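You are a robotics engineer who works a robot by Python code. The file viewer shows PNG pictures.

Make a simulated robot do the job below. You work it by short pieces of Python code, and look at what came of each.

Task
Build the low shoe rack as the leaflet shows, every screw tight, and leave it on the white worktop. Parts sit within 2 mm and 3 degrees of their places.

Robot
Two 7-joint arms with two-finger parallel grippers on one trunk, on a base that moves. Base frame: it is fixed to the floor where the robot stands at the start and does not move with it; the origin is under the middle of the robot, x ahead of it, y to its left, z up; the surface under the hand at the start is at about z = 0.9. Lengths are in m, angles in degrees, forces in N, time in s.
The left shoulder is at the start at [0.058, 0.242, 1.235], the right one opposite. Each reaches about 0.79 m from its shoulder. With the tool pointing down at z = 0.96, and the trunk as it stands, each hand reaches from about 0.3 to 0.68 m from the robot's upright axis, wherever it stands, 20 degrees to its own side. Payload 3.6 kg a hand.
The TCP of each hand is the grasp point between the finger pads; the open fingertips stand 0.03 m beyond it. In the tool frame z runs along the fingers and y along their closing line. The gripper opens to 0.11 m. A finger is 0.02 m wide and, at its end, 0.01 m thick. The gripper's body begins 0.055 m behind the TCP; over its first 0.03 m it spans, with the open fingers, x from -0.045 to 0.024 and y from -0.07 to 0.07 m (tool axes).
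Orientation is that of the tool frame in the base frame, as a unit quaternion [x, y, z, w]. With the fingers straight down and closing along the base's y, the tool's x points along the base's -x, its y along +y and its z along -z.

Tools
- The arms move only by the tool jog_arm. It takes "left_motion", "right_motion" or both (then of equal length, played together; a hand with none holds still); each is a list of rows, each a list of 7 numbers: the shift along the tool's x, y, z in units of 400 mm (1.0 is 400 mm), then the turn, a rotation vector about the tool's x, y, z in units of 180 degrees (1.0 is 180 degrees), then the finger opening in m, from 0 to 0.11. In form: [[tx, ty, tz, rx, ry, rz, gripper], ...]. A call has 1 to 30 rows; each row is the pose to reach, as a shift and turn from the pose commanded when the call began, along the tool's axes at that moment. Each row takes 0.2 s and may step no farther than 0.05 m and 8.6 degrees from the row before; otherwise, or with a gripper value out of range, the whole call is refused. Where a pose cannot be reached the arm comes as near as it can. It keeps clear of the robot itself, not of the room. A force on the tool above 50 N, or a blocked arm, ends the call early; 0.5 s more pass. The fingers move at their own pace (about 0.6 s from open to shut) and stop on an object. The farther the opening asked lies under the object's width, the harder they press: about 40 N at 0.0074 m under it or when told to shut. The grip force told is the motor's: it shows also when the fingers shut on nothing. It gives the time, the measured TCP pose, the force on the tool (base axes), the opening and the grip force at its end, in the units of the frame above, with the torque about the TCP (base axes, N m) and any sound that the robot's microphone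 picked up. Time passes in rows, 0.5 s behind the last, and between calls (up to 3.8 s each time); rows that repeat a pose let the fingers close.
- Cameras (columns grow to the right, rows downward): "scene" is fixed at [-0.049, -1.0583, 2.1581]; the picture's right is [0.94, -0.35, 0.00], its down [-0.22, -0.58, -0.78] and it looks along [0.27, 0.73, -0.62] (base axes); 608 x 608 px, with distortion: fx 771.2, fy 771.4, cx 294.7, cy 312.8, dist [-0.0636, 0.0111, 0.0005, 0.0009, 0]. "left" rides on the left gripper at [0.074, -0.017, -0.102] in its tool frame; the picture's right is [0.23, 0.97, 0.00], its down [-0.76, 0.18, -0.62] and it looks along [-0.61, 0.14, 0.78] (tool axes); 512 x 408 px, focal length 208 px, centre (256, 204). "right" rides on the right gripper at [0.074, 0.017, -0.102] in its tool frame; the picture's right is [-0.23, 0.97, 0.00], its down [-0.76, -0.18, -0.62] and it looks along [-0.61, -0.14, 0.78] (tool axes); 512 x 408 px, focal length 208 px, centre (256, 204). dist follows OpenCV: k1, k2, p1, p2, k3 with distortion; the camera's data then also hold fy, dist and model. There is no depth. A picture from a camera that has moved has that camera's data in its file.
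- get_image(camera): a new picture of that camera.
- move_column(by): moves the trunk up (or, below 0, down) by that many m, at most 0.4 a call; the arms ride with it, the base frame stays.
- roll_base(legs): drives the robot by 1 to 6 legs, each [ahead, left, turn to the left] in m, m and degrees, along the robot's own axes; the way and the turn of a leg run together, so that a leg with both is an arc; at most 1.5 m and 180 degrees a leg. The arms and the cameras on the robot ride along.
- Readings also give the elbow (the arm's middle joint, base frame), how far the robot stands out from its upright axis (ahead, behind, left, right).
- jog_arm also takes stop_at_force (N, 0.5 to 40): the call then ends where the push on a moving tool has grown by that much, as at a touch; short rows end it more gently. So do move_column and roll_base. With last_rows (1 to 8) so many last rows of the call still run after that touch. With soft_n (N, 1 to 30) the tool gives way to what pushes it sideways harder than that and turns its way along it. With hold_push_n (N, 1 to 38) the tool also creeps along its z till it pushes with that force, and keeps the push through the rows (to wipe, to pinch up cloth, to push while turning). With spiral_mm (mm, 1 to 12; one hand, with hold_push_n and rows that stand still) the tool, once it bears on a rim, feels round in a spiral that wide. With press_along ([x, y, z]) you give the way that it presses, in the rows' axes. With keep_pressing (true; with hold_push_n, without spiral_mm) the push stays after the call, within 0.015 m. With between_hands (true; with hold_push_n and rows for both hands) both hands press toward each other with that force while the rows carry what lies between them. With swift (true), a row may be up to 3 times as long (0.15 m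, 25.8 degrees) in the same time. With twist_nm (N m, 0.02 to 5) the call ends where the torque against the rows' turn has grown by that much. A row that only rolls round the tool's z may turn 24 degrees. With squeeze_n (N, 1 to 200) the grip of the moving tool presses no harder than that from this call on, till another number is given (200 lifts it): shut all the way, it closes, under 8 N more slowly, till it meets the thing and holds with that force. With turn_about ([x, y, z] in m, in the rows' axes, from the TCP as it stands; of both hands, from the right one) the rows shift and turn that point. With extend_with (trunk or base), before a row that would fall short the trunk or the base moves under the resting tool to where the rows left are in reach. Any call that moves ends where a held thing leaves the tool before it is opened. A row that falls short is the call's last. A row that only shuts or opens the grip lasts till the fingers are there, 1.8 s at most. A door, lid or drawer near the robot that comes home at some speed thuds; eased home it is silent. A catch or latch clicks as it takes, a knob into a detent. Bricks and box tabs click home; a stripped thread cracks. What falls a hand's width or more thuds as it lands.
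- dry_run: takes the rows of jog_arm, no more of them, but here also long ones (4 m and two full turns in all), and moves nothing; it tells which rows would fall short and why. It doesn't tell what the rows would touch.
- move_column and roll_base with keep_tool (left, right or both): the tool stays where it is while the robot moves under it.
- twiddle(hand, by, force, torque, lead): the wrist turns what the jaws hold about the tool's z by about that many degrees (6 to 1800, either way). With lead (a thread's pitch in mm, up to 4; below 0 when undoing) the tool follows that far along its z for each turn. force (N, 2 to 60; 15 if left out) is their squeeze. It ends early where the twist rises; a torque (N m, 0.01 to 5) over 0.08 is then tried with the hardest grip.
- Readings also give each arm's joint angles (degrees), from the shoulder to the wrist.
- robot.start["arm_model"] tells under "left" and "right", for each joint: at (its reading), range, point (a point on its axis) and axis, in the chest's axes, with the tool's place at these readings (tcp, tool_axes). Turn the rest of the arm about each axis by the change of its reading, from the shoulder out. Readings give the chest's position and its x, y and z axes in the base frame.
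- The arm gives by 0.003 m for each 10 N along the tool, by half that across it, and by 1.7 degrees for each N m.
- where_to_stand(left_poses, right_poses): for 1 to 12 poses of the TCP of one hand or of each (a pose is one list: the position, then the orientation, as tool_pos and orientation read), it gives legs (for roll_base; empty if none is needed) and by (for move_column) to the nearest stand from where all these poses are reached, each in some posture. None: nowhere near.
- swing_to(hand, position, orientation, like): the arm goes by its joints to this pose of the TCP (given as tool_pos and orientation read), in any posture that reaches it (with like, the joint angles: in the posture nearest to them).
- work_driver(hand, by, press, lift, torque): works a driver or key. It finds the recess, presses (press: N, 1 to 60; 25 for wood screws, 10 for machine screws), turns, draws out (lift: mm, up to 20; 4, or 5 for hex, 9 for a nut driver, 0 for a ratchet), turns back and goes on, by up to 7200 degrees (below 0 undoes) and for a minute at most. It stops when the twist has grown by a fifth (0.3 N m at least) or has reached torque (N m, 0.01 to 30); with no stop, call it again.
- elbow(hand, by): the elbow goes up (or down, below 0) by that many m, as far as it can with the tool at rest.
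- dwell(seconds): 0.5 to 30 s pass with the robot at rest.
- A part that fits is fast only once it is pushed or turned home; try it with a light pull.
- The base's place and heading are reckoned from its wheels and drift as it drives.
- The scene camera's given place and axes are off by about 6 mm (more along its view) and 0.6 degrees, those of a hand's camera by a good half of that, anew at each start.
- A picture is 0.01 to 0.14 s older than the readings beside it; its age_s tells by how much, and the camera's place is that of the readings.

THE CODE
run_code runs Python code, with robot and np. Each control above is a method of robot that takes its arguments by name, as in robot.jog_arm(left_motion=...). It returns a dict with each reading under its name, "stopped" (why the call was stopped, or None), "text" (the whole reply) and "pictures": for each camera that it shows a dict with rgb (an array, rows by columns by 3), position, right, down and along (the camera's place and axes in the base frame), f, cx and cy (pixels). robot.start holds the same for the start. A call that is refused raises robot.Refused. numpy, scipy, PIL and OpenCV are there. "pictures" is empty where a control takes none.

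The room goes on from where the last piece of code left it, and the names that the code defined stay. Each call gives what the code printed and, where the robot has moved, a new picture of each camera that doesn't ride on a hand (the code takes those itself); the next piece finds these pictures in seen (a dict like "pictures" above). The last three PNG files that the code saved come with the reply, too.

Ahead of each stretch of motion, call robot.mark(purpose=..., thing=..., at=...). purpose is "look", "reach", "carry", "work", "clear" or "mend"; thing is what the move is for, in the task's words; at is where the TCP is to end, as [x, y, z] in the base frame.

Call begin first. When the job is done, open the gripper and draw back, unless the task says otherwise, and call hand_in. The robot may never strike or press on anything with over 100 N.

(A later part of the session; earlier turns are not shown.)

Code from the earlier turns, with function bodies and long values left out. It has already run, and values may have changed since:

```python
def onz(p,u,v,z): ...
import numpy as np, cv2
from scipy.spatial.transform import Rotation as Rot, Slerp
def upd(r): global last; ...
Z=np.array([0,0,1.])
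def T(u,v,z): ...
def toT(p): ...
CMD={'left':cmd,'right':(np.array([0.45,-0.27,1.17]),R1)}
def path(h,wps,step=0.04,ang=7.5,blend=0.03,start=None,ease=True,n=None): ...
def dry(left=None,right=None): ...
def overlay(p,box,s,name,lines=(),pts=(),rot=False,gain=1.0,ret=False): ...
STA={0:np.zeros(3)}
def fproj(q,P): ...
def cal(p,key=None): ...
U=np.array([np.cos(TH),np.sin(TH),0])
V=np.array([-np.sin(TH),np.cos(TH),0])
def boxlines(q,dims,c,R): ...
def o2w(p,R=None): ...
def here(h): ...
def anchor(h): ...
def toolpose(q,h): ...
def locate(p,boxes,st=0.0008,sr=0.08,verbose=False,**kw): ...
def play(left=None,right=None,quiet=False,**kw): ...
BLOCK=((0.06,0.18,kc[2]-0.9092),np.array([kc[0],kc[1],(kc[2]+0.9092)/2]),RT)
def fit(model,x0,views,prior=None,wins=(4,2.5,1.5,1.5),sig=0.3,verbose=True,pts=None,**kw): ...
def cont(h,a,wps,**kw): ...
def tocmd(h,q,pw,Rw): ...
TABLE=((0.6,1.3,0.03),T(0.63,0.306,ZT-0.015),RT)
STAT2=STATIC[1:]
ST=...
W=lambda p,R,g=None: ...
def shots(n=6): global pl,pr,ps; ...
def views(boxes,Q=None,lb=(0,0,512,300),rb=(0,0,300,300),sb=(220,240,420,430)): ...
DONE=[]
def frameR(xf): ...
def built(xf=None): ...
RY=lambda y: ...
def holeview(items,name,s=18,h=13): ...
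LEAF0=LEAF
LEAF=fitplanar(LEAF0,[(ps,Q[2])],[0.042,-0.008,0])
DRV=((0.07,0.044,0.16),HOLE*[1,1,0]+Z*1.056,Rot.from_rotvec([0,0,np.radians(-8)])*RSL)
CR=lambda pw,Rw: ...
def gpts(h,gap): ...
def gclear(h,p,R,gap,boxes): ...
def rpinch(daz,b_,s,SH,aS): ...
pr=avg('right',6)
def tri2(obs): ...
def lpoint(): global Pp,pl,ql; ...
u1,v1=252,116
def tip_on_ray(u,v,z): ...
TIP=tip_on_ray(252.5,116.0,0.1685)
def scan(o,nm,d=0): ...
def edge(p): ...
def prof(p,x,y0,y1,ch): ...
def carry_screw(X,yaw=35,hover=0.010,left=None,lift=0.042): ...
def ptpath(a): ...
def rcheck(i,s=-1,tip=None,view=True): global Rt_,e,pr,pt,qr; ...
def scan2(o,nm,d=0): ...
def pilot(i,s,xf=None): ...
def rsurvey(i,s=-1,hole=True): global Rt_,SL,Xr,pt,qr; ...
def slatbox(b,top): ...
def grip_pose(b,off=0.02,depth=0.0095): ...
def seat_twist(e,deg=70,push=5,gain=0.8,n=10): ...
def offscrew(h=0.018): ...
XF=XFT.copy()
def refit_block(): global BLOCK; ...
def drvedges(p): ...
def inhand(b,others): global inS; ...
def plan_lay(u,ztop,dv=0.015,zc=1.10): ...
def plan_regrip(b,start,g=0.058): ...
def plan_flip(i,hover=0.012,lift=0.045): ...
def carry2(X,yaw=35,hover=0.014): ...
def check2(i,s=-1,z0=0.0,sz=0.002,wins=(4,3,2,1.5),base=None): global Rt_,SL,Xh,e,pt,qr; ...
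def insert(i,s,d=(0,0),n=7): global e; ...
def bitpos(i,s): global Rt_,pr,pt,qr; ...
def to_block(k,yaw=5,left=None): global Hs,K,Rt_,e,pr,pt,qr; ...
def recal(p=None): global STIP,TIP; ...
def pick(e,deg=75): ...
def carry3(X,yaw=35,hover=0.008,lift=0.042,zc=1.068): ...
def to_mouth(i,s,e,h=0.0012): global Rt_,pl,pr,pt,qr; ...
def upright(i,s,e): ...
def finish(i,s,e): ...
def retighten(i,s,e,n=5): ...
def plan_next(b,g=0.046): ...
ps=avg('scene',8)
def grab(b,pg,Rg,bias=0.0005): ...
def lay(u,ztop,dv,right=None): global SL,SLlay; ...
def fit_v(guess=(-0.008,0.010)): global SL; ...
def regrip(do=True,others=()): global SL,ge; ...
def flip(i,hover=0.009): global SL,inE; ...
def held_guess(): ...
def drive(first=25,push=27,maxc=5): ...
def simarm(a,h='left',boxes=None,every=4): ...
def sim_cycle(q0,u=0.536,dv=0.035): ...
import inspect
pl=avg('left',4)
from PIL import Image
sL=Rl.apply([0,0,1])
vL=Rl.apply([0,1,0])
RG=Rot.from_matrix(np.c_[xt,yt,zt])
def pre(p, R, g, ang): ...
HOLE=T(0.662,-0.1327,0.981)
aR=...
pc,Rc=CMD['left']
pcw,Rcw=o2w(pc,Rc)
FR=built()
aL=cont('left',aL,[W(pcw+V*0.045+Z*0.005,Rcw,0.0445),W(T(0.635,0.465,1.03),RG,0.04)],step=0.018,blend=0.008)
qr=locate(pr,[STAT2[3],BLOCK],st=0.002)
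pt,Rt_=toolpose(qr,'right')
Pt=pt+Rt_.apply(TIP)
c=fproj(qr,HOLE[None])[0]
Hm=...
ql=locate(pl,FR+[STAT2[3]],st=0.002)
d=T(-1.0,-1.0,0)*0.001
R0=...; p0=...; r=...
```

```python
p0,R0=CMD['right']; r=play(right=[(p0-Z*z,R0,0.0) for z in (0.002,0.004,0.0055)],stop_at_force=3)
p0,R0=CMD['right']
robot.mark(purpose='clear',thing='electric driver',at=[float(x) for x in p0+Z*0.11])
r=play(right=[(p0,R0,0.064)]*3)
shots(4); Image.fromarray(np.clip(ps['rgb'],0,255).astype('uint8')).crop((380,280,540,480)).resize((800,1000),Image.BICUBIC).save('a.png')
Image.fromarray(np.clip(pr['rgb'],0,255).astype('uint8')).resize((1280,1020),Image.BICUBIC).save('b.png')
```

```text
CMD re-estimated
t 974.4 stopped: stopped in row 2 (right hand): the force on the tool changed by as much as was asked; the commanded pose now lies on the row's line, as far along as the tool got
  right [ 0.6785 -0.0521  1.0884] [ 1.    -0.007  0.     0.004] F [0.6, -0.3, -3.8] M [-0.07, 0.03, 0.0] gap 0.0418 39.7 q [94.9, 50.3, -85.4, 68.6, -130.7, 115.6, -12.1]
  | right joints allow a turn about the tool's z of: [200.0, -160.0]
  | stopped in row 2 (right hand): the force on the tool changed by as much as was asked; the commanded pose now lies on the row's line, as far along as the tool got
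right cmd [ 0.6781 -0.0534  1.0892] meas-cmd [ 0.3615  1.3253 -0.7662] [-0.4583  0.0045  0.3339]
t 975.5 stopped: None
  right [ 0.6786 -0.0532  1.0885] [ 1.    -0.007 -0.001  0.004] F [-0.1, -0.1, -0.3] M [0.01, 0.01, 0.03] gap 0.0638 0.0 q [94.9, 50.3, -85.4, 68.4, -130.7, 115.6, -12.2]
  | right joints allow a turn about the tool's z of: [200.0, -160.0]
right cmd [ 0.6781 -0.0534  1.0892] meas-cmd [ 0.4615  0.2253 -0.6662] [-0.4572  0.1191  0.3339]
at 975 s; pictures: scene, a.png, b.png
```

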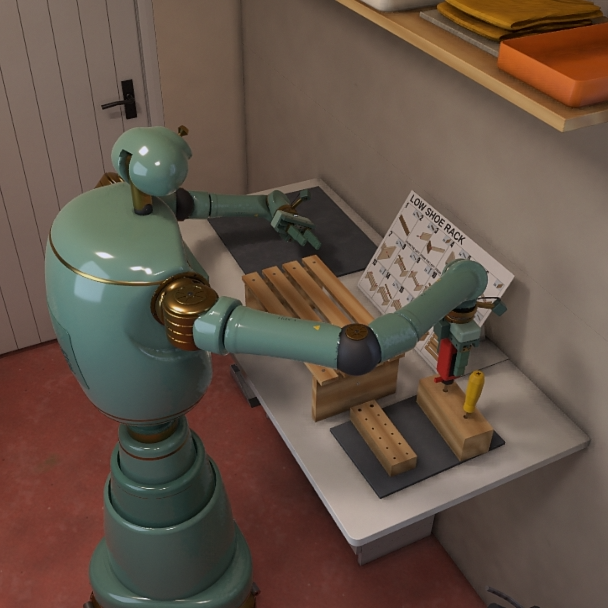

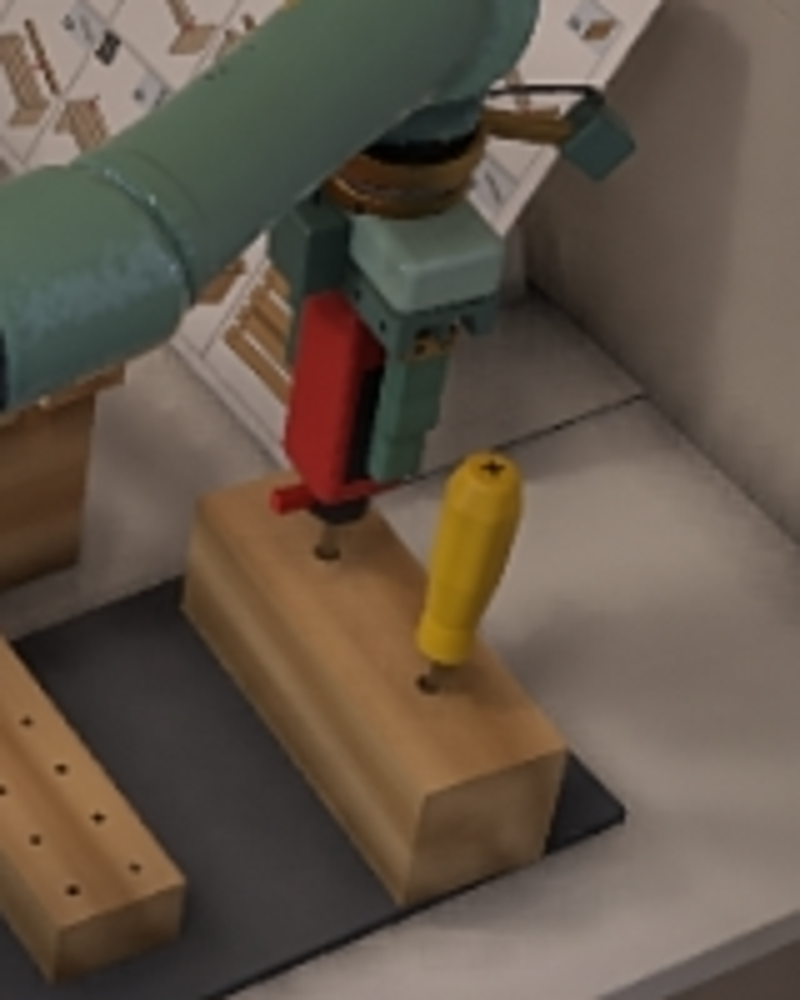

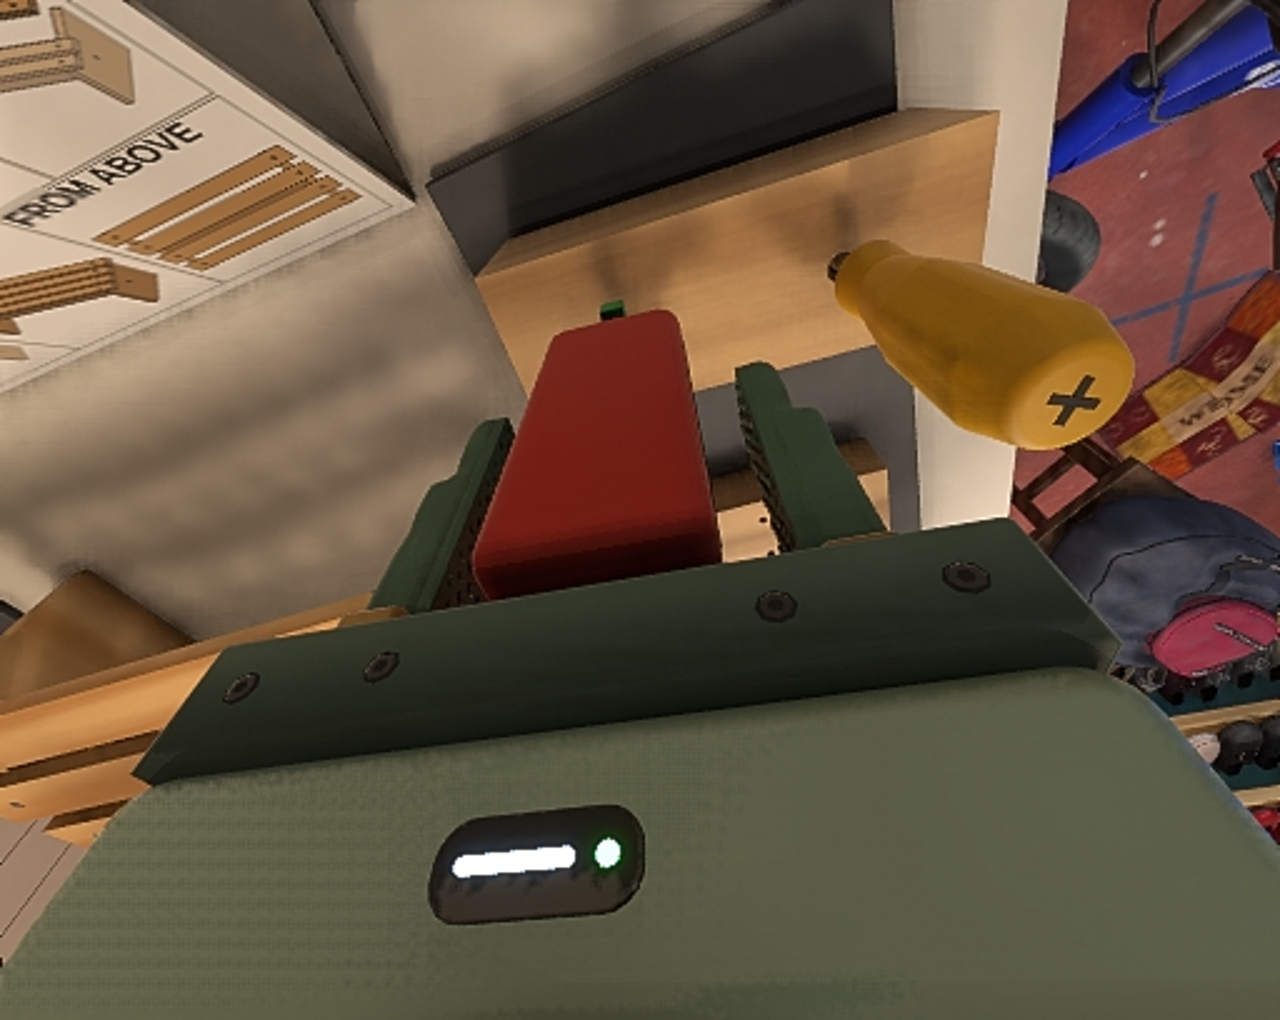

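```python
p0,R0=CMD['right']
aR=path('right',[(p0+Z*0.105,R0,0.064),W(T(0.56,-0.16,1.205),RY(8),0.064),W(T(0.45,-0.20,1.19),RY(25),0.064)],step=0.036,blend=0.015)
DRVN=((0.07,0.044,0.15),HOLE+Z*0.08,DRV[2]); print([round(float(gclear('right',*o2w(p,R),g,[DRVN])[0]),3) for p,R,g in aR])
r=dry(right=aR)
if 'every row is in reach' in r['text']:
    robot.mark(purpose='clear',thing='electric driver',at=[float(x) for x in aR[-1][0]])
    play(right=aR)
    shots(8); Image.fromarray(np.clip(pr['rgb'],0,255).astype('uint8')).resize((1536,1224),Image.BICUBIC).save('b.png')
```

```text
[0.009, 0.009, 0.011, 0.03, 0.033, 0.049, 0.076, 0.103, 0.13, 0.158, 0.17]
every row is in reach
t 978.1 stopped: None
  right [ 0.475  -0.1464  1.1869] [ 0.961  0.276 -0.004  0.002] F [-0.1, -0.6, -0.5] M [0.01, 0.03, -0.02] gap 0.0638 0.0 q [123.6, 88.5, -96.5, 111.1, -137.4, 143.3, -56.8]
  | right joints allow a turn about the tool's z of: [230.0, -110.0]
right cmd [ 0.4754 -0.1469  1.19  ] meas-cmd [-0.4286  0.5149 -3.1   ] [-0.3462  0.3779  0.1843]
at 978 s; pictures: scene, b.png
```

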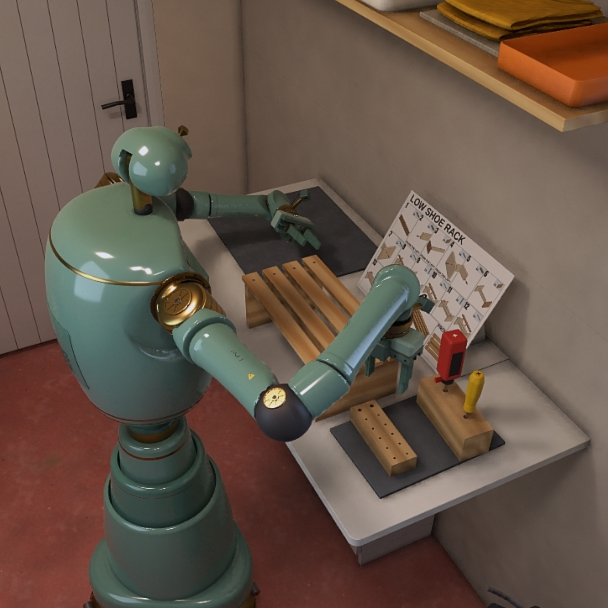

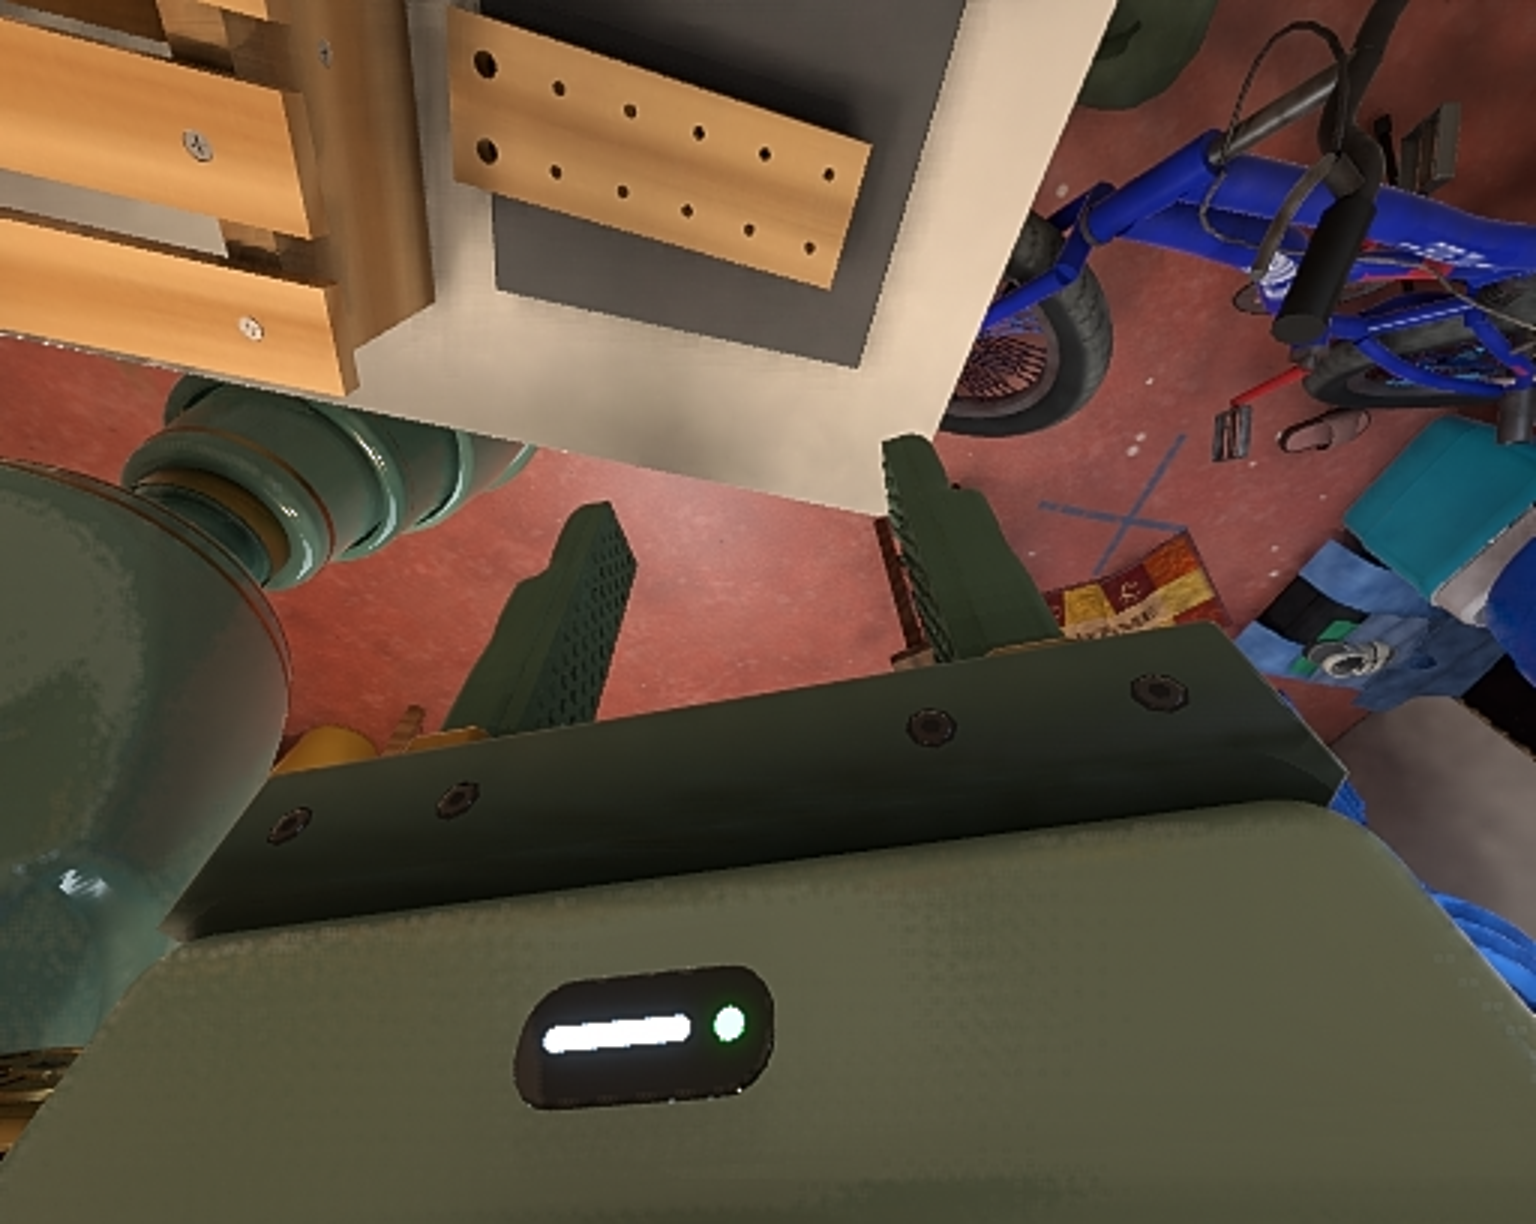

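```python
qr=locate(pr,FR+[BLOCK],st=0.002); ql=locate(pl,FR+[LEAF],st=0.002); qs=cal(ps)
sideR=FR[2]; print(sideR[0],toT(sideR[1]),FR[0][0],toT(FR[0][1]))
Rf=frameR(XF); Xs=FR[0][1]+Rf.apply(V)*(-0.1895)
th=np.linspace(0,2*np.pi,40); ring=np.array([Xs+0.0041*(np.cos(t)*Rf.apply(U)+np.sin(t)*Z) for t in th])
u_,v_=fproj(qr,Xs[None])[0].astype(int)
overlay(qr,(u_-16,max(0,v_-16),u_+16,v_+16),26,'a.png',lines=[fproj(qr,ring)],gain=1.3)
s0=robot.start['pictures']['scene']['rgb']
A=Image.fromarray(s0).crop((335,175,535,395)).resize((800,880),Image.BICUBIC); B=Image.fromarray(np.clip(ps['rgb'],0,255).astype('uint8')).crop((335,175,535,395)).resize((800,880),Image.BICUBIC)
C=Image.new('RGB',(1600,880)); C.paste(A,(0,0)); C.paste(B,(800,0)); C.save('b.png')
views([LEAF,LEAF0],(ql,qr,qs),lb=(0,0,300,220),rb=None,sb=(335,175,535,395)) if False else None
```

```text
pose fix [ 1.7875 -0.6797  1.2109] [-0.0379  0.0114 -0.0263]
  pose fix [-0.188  -2.1421  0.4843] [-0.0395  0.0336  0.0474]
(0.13, 0.018, 0.21) [ 0.5076 -0.0156  0.9658] (0.06, 0.343, 0.018) [0.5095 0.1649 0.9594]
at 978 s; pictures: a.png, b.png
```

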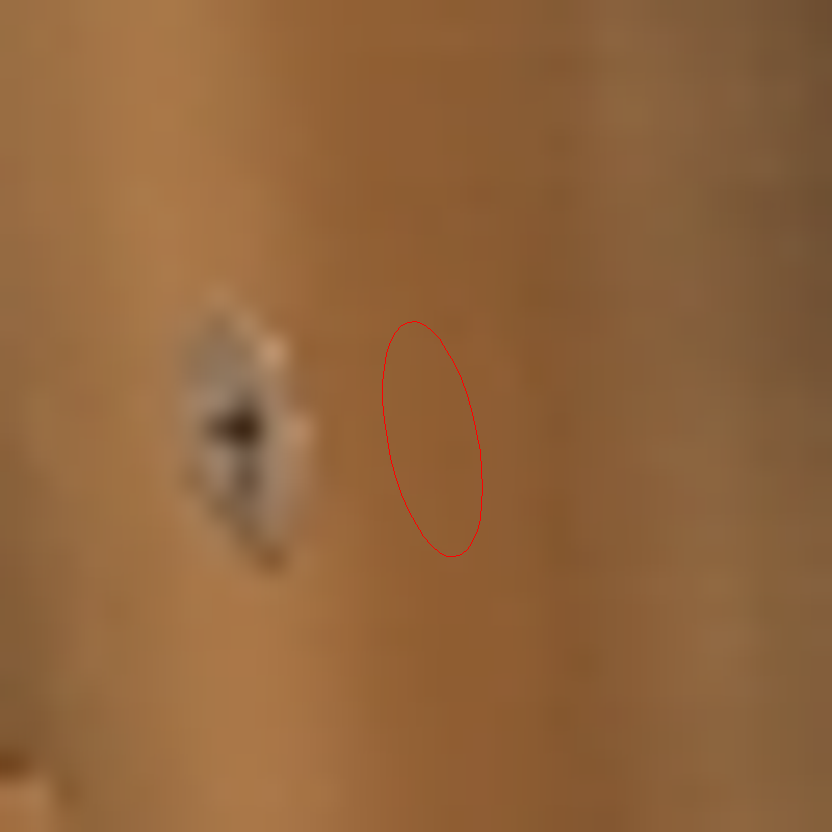

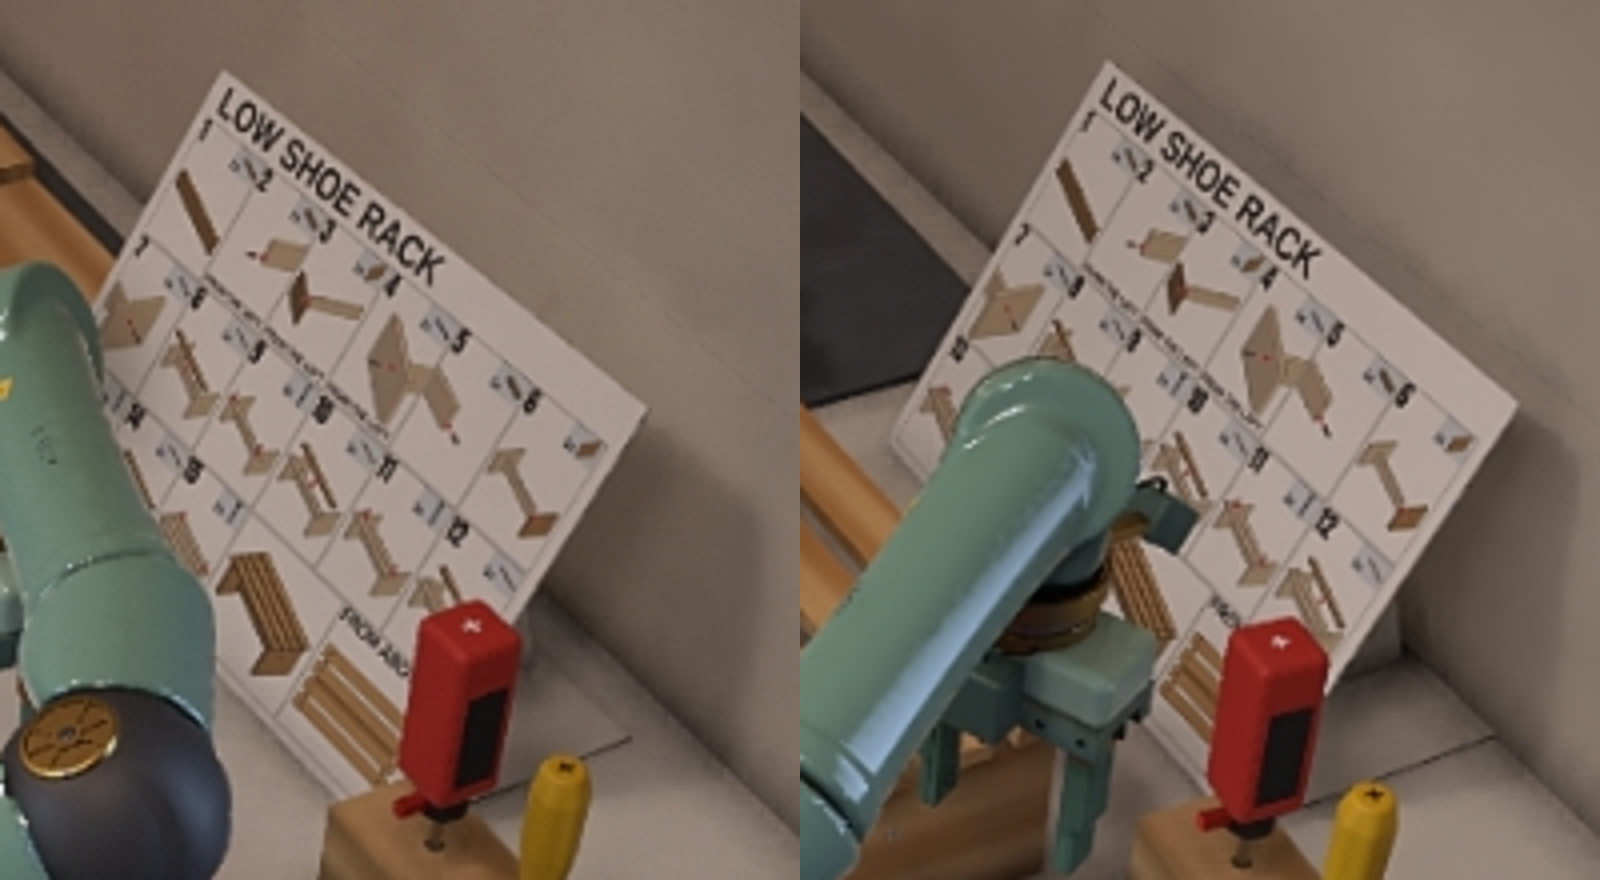

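```python
print(STA, ST)
robot.mark(purpose='mend',thing='leaflet (turn to reach it and pull it back to its place)',at=[float(x) for x in here('left')[0]])
r=upd(robot.roll_base(legs=[[0,0,-32]],keep_tool='left'))
print(r['text'])
anchor('left'); anchor('right'); shots(8)
Image.fromarray(np.clip(pl['rgb'],0,255).astype('uint8')).resize((1280,1020),Image.BICUBIC).save('a.png')
Image.fromarray(np.clip(pr['rgb'],0,255).astype('uint8')).resize((1280,1020),Image.BICUBIC).save('b.png')
```

```text
{0: array([0., 0., 0.]), 1: array([-0.0014, -0.0075, -0.0006]), 2: array([-0.0048, -0.0082,  0.0005]), 3: array([-0.005 , -0.0005, -0.0001]), 4: array([-0.0057, -0.0016, -0.0002]), 5: array([-0.0047,  0.0021, -0.0011])} 5
time: 983.0
left_tool_pos: [0.5755, 0.5403, 1.0302]
left_orientation: [0.633, -0.316, 0.394, 0.587]
left_wrist_force: [-0.1, -0.3, -0.2]
left_moment: [-0.01, -0.02, -0.07]
left_finger_gap: 0.0399
left_finger_force: 0.1
left_joint angles: [-14.0, 94.3, -34.4, 87.2, 2.0, 91.2, -142.6]
left_elbow: [0.376, 0.7483, 1.2566]
right_tool_pos: [0.1939, -0.2929, 1.1863]
right_orientation: [1.0, 0.003, -0.003, 0.0]
right_wrist_force: [-0.8, -1.3, -0.4]
right_moment: [0.02, 0.06, 0.0]
right_finger_gap: 0.0638
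right_finger_force: 0.0
right_joint angles: [123.6, 88.4, -96.5, 111.0, -137.5, 143.4, -56.8]
right_elbow: [-0.0717, -0.2643, 1.2733]
trunk travel left (down, up): [-0.374, 0.39]
robot x, y, heading: [0.0742, 0.2747, -23.9]
stands out: [0.442, 0.309, 0.656, 0.614]
chest position: [0.1052, 0.2616, 1.2606]
chest axes: [[0.9083, -0.4085, -0.0899], [0.4101, 0.912, 0.0], [0.082, -0.0369, 0.9959]]
at 983 s; pictures: scene, a.png, b.png
```

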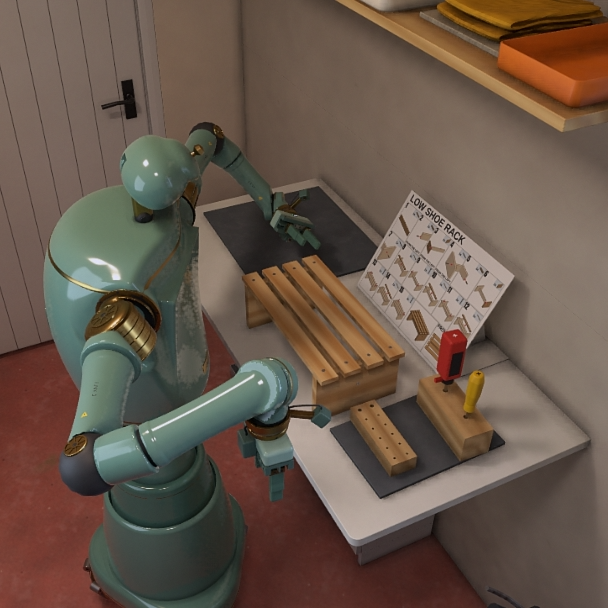

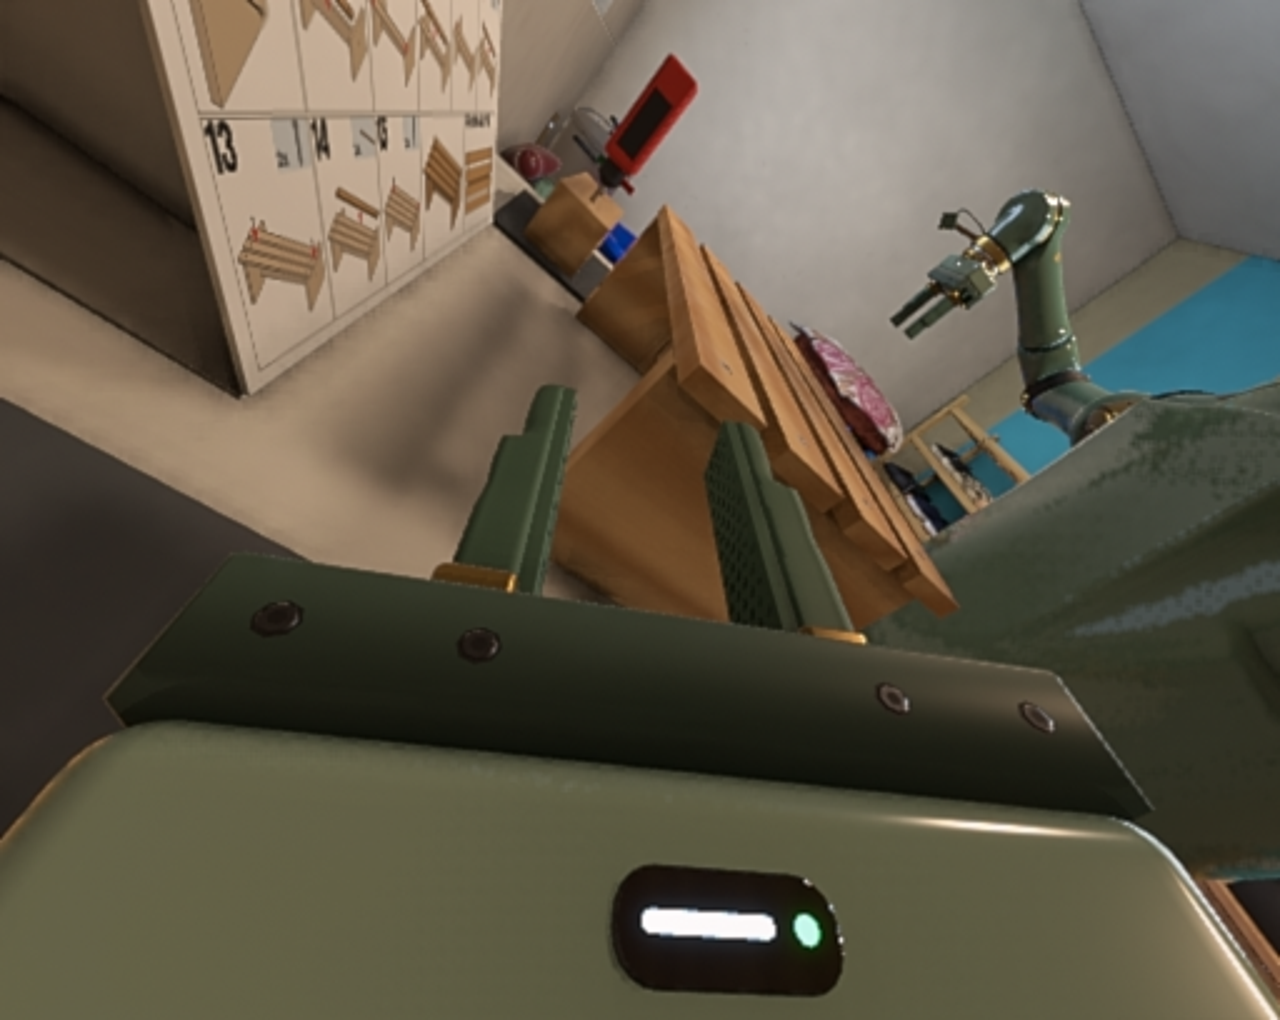

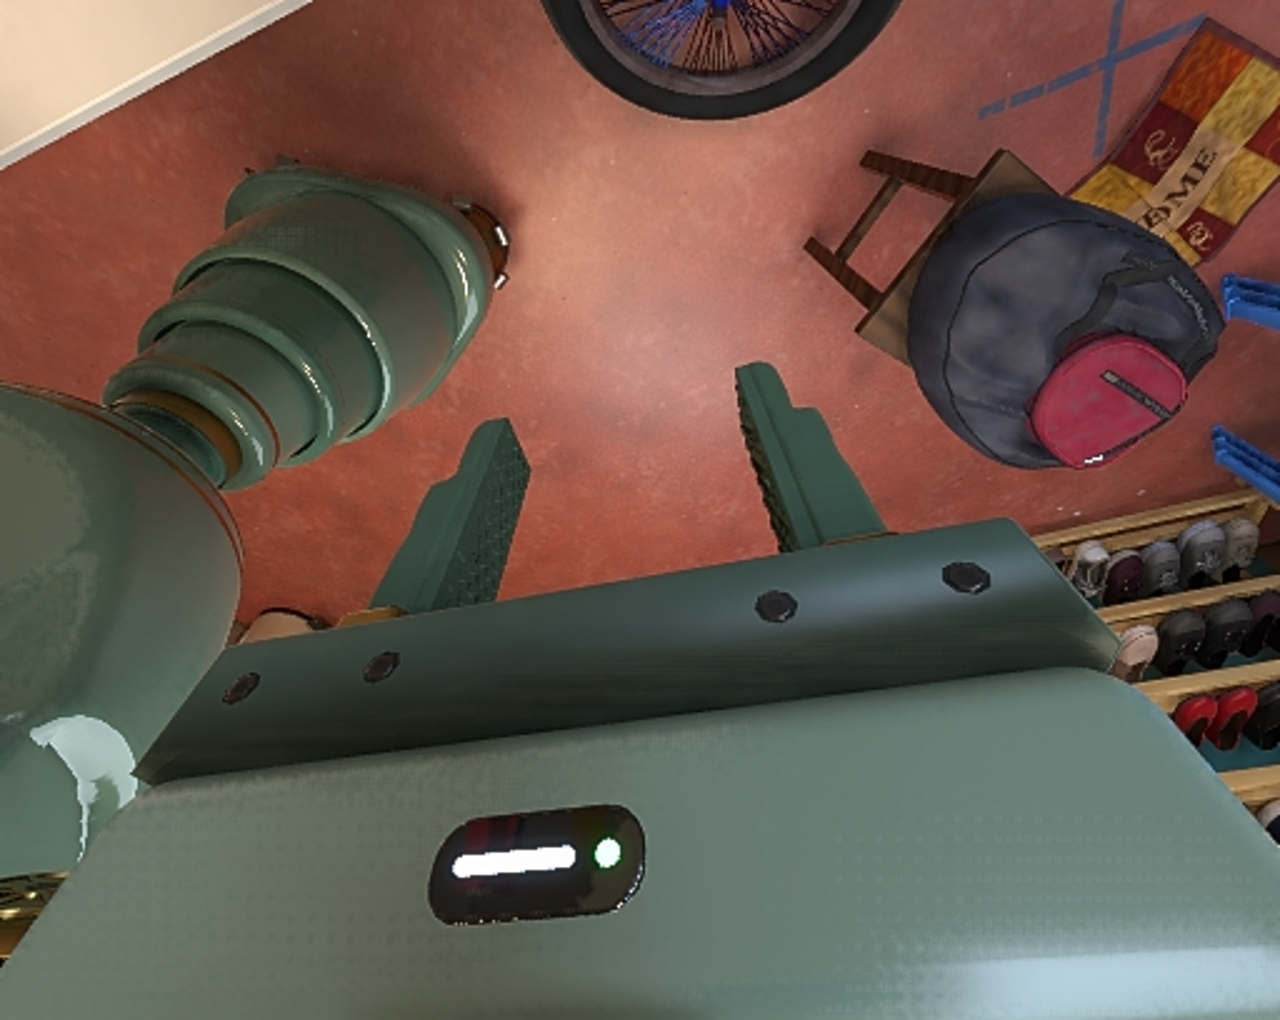

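```python
ql=locate(pl,FR,st=0.006,sr=0.6); ql=dict(ql)
overlay(ql,(0,0,400,270),4,'a.png',lines=sum([boxlines(ql,*b) for b in FR+[LEAF]],[]),gain=1.2)
print(toT(toolpose(ql,'left')[0]))
G=LEAF[1]+sL*(0.10-0.15)+vL*(0.21+0.006)
TC=lambda p,R,g:(*tocmd('left',ql,p,R),g)
a=path('left',[TC(G+V*0.07-U*0.03,RG,0.04),TC(G+V*0.045,RG,0.04),TC(G,RG,0.04),TC(G-U*0.044+V*0.018,RG,0.04)],step=0.025,blend=0.0)
simarm(a,'left',[TABLE,FR[1],FR[6],LEAF],every=2); dry(left=a)
```

```text
pose fix [ 1.1436 -3.5282 -0.4808] [-0.0799  0.019  -0.0343]
[0.6338 0.4658 1.0306]
[ -13.   90.  -30.   84.   -3.   89. -137.] 0.1 [0.45  0.704 1.238] [0.066 0.083 0.063 0.128]
[   3.   75.  -26.   71.  -24.   90. -119.] 0.2 [0.446 0.691 1.166] [0.053 0.084 0.068 0.088]
[  22.   64.  -31.   54.  -40.   99. -114.] 0.0 [0.472 0.648 1.124] [0.04  0.106 0.098 0.057]
[  40.   55.  -38.   35.  -53.  109. -117.] 0.2 [0.509 0.589 1.112] [0.034 0.131 0.13  0.034]
[  42.   51.  -38.   36.  -53.  102. -112.] 0.2 [0.516 0.571 1.106] [0.034 0.126 0.116 0.017]
[  28.   58.  -32.   55.  -44.   91. -108.] 0.1 [0.484 0.618 1.104] [ 0.034  0.101  0.092 -0.002]
[  25.   60.  -30.   58.  -42.   89. -108.] 0.0 [0.477 0.629 1.107] [0.034 0.091 0.089 0.006]
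every row is in reach
at 983 s; pictures: scene, a.png
```

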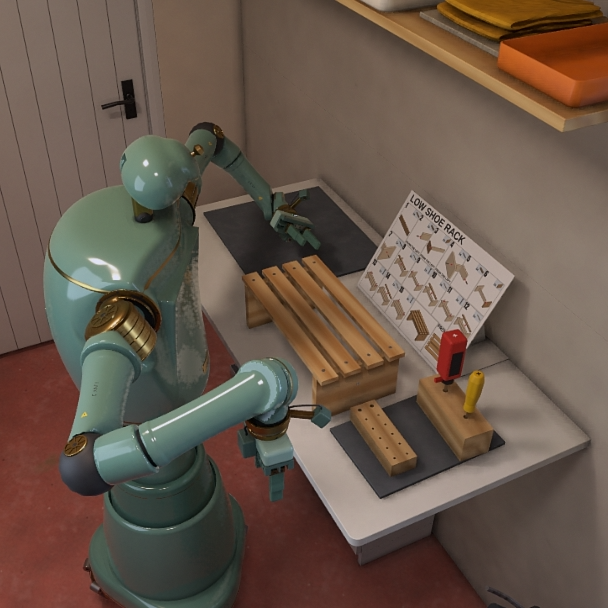

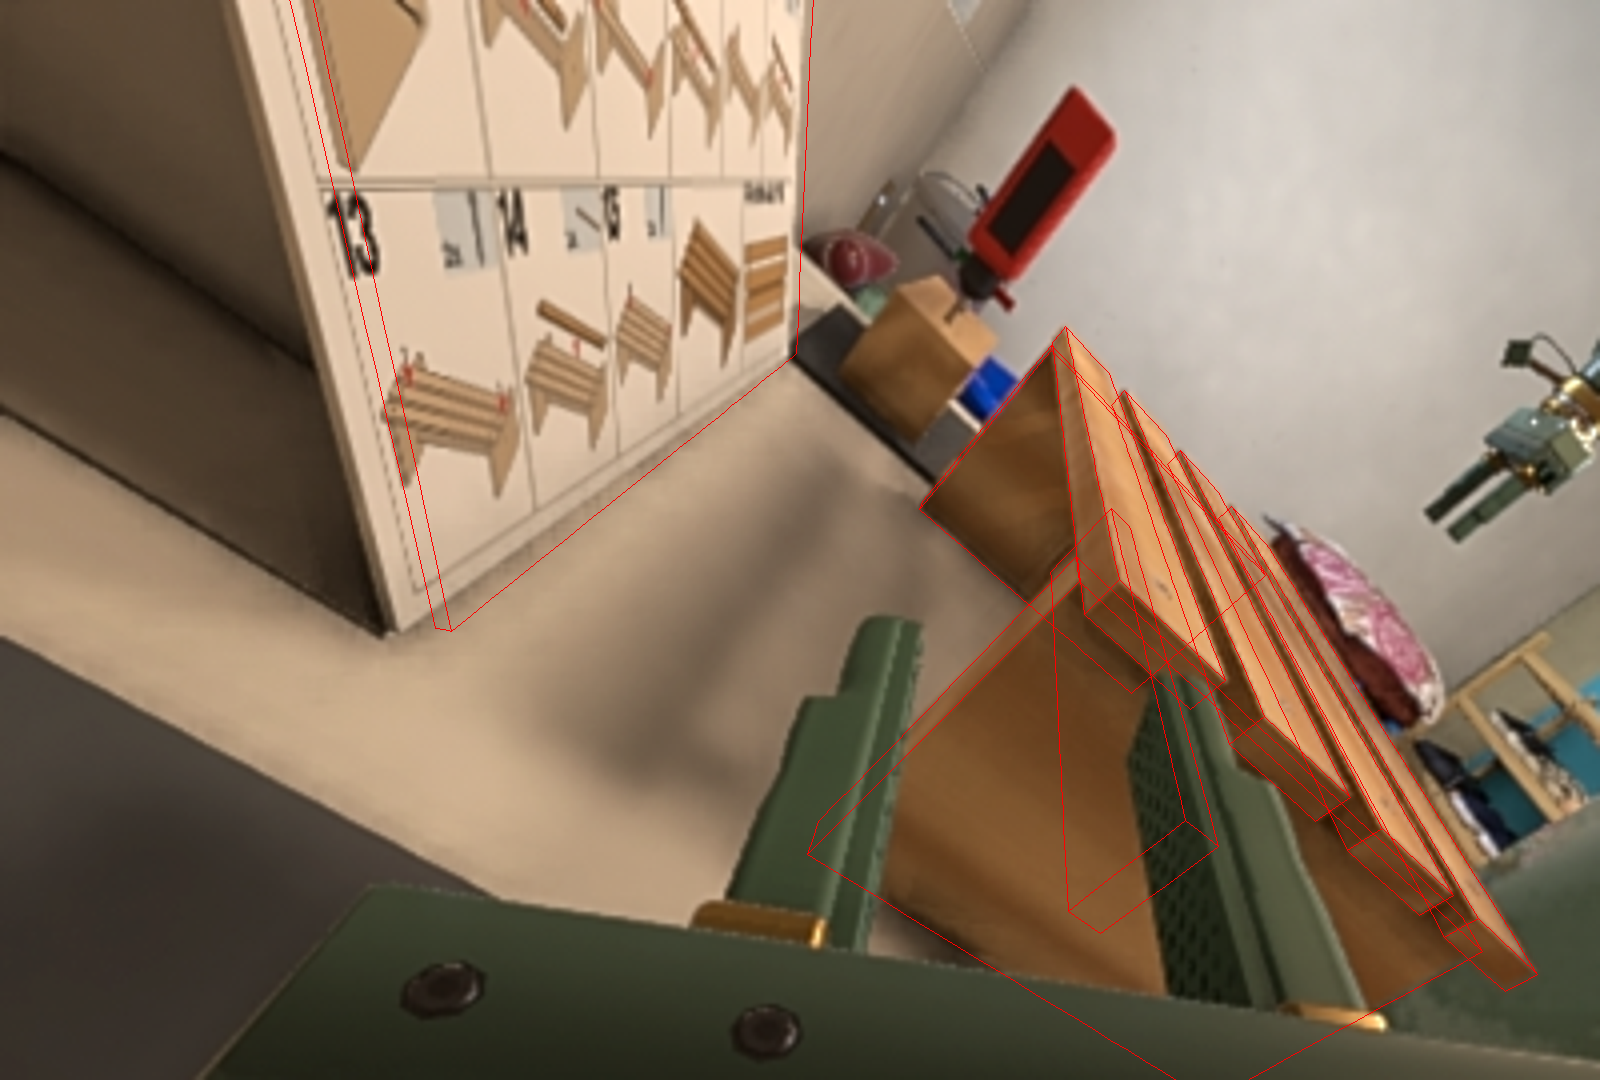

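```python
from scipy.optimize import least_squares
qs=cal(ps)
def leafbox(x):
    R=Rot.from_rotvec([0,0,x[3]])*Rot.from_rotvec([0,x[4],0]); return ((0.004,x[5],x[6]),x[:3]+R.apply([0.002,0,0]),R)
def lc(x,a,b): bb=leafbox(x); return bb[1]+bb[2].apply([-0.002,a*x[5]/2,b*x[6]/2])
x0=np.r_[LEAF[1],np.radians(6.5),np.radians(30),0.42,0.30]
obs=[(ql,(1,-1),(398/4-0.5,632/4-0.5)),(ql,(-1,-1),(793/4-0.5,356/4-0.5)),(qs,(1,1),(335+306/4-0.5,175+60/4-0.5)),(qs,(-1,1),(335+717/4-0.5,175+404/4-0.5)),(qs,(1,-1),(335+90/4-0.5,175+443/4-0.5))]
def res(x):
    r=[fproj(q,lc(x,*ab)[None])[0]-uv for q,ab,uv in obs]
    P=fproj(ql,np.array([lc(x,1,-1),lc(x,1,0)])); d=(P[1]-P[0])/np.linalg.norm(P[1]-P[0]); r.append([np.cross(d,np.array([232/4-0.5,0])-P[0])])
    r.append([(x[4]-np.radians(30))/0.02,(lc(x,1,-1)[2]-0.904)/0.002]); return np.concatenate(r)
o=least_squares(res,x0); x1=o.x; print(toT(x1[:3]),np.degrees(x1[3:5]),x1[5:],o.fun.round(2))
xs,sd=fit(lambda d:[leafbox(x1+d)],np.zeros(7),[(ql,lambda d:ql),(qs,lambda d:qs)],prior=lambda d:d/np.array([.004,.004,.002,.01,.01,.004,.004]),verbose=False,wins=(3,2,1.5))
x2=x1+xs; print(toT(x2[:3]),np.degrees(x2[3:5]),x2[5:],sd); LEAF2=leafbox(x2)
overlay(ql,(0,0,260,200),5,'a.png',lines=boxlines(ql,*LEAF2),gain=1.2); overlay(qs,(335,175,535,395),5,'b.png',lines=boxlines(qs,*LEAF2),gain=1.1)
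print([toT(lc(x2,a_,b_)).round(4) for a_ in (1,-1) for b_ in (-1,1)])
```

```text
[0.8104 0.1594 1.0353] [ 5.6778 29.7584] [0.4171 0.2965] [-0.56  0.56 -1.1   0.86  0.67  0.39  0.35  0.24 -0.14 -0.71 -0.51 -0.21  1.29]
[0.8093 0.1595 1.0353] [ 5.7357 29.8668] [0.4149 0.2968] [0.0004 0.0004 0.0003 0.0015 0.0031 0.0012 0.0006]
[array([0.7393, 0.3683, 0.9066]), array([0.887 , 0.3656, 1.164 ]), array([ 0.7316, -0.0465,  0.9066]), array([ 0.8793, -0.0493,  1.164 ])]
at 983 s; pictures: a.png, b.png
```

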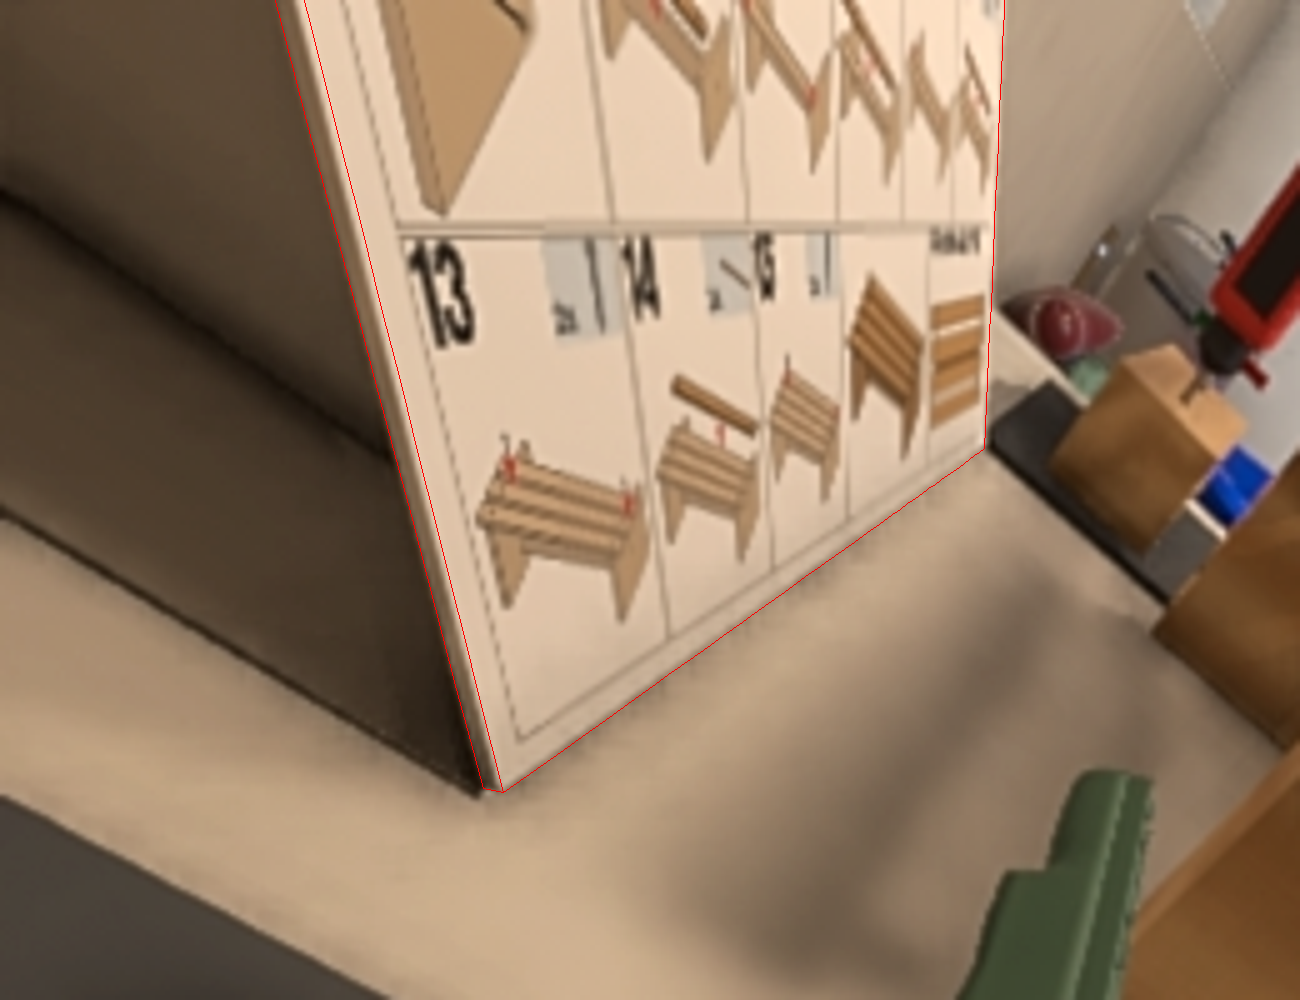

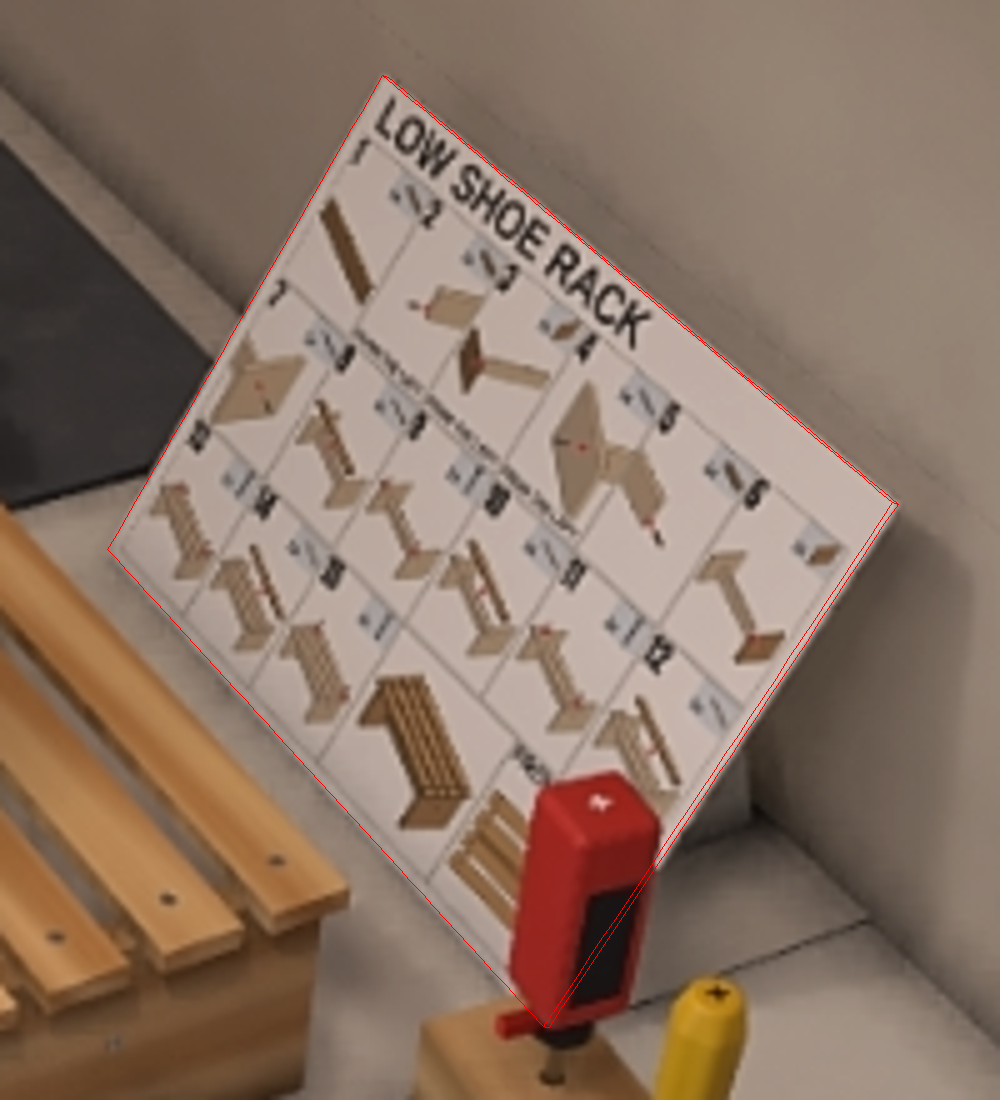

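```python
q0s=dict(qs,rgb=s0.astype(float) if qs['rgb'].dtype!=np.uint8 else s0)
for k in list(q0s): 
    if k.startswith('_') and k!='_M': print('drop',k); q0s.pop(k)
def leaf3(d,x=None): x=(x2 if x is None else x).copy(); x[:2]+=d[:2]; x[3]+=d[2]; return x
def fitleaf(q,d0):
    d,sd=fit(lambda d:[leafbox(leaf3(d0+d))],np.zeros(3),[(q,lambda d:q)],prior=lambda d:d/np.array([.01,.01,.03]),verbose=False,wins=(4,3,2,1.5)); return d0+d
d0=np.r_[T(-0.044,0.018,0)[:2],0.003]; ds=fitleaf(q0s,d0); dn=fitleaf(qs,np.zeros(3))
print(toT(np.r_[ds[:2],0])*1000,np.degrees(ds[2]),'| now',toT(np.r_[dn[:2],0])*1000,np.degrees(dn[2]),'| shift',np.hypot(*(ds-dn)[:2]))
overlay(q0s,(335,175,535,395),5,'a.png',lines=boxlines(q0s,*leafbox(leaf3(ds))),gain=1.1)
```

```text
drop _im
drop _mask
[-47.4821  10.7234   0.    ] 2.280370788162883 | now [-0.375   0.2751  0.    ] -0.05690901485072555 | shift 0.04825186609208829
at 983 s; pictures: a.png
```

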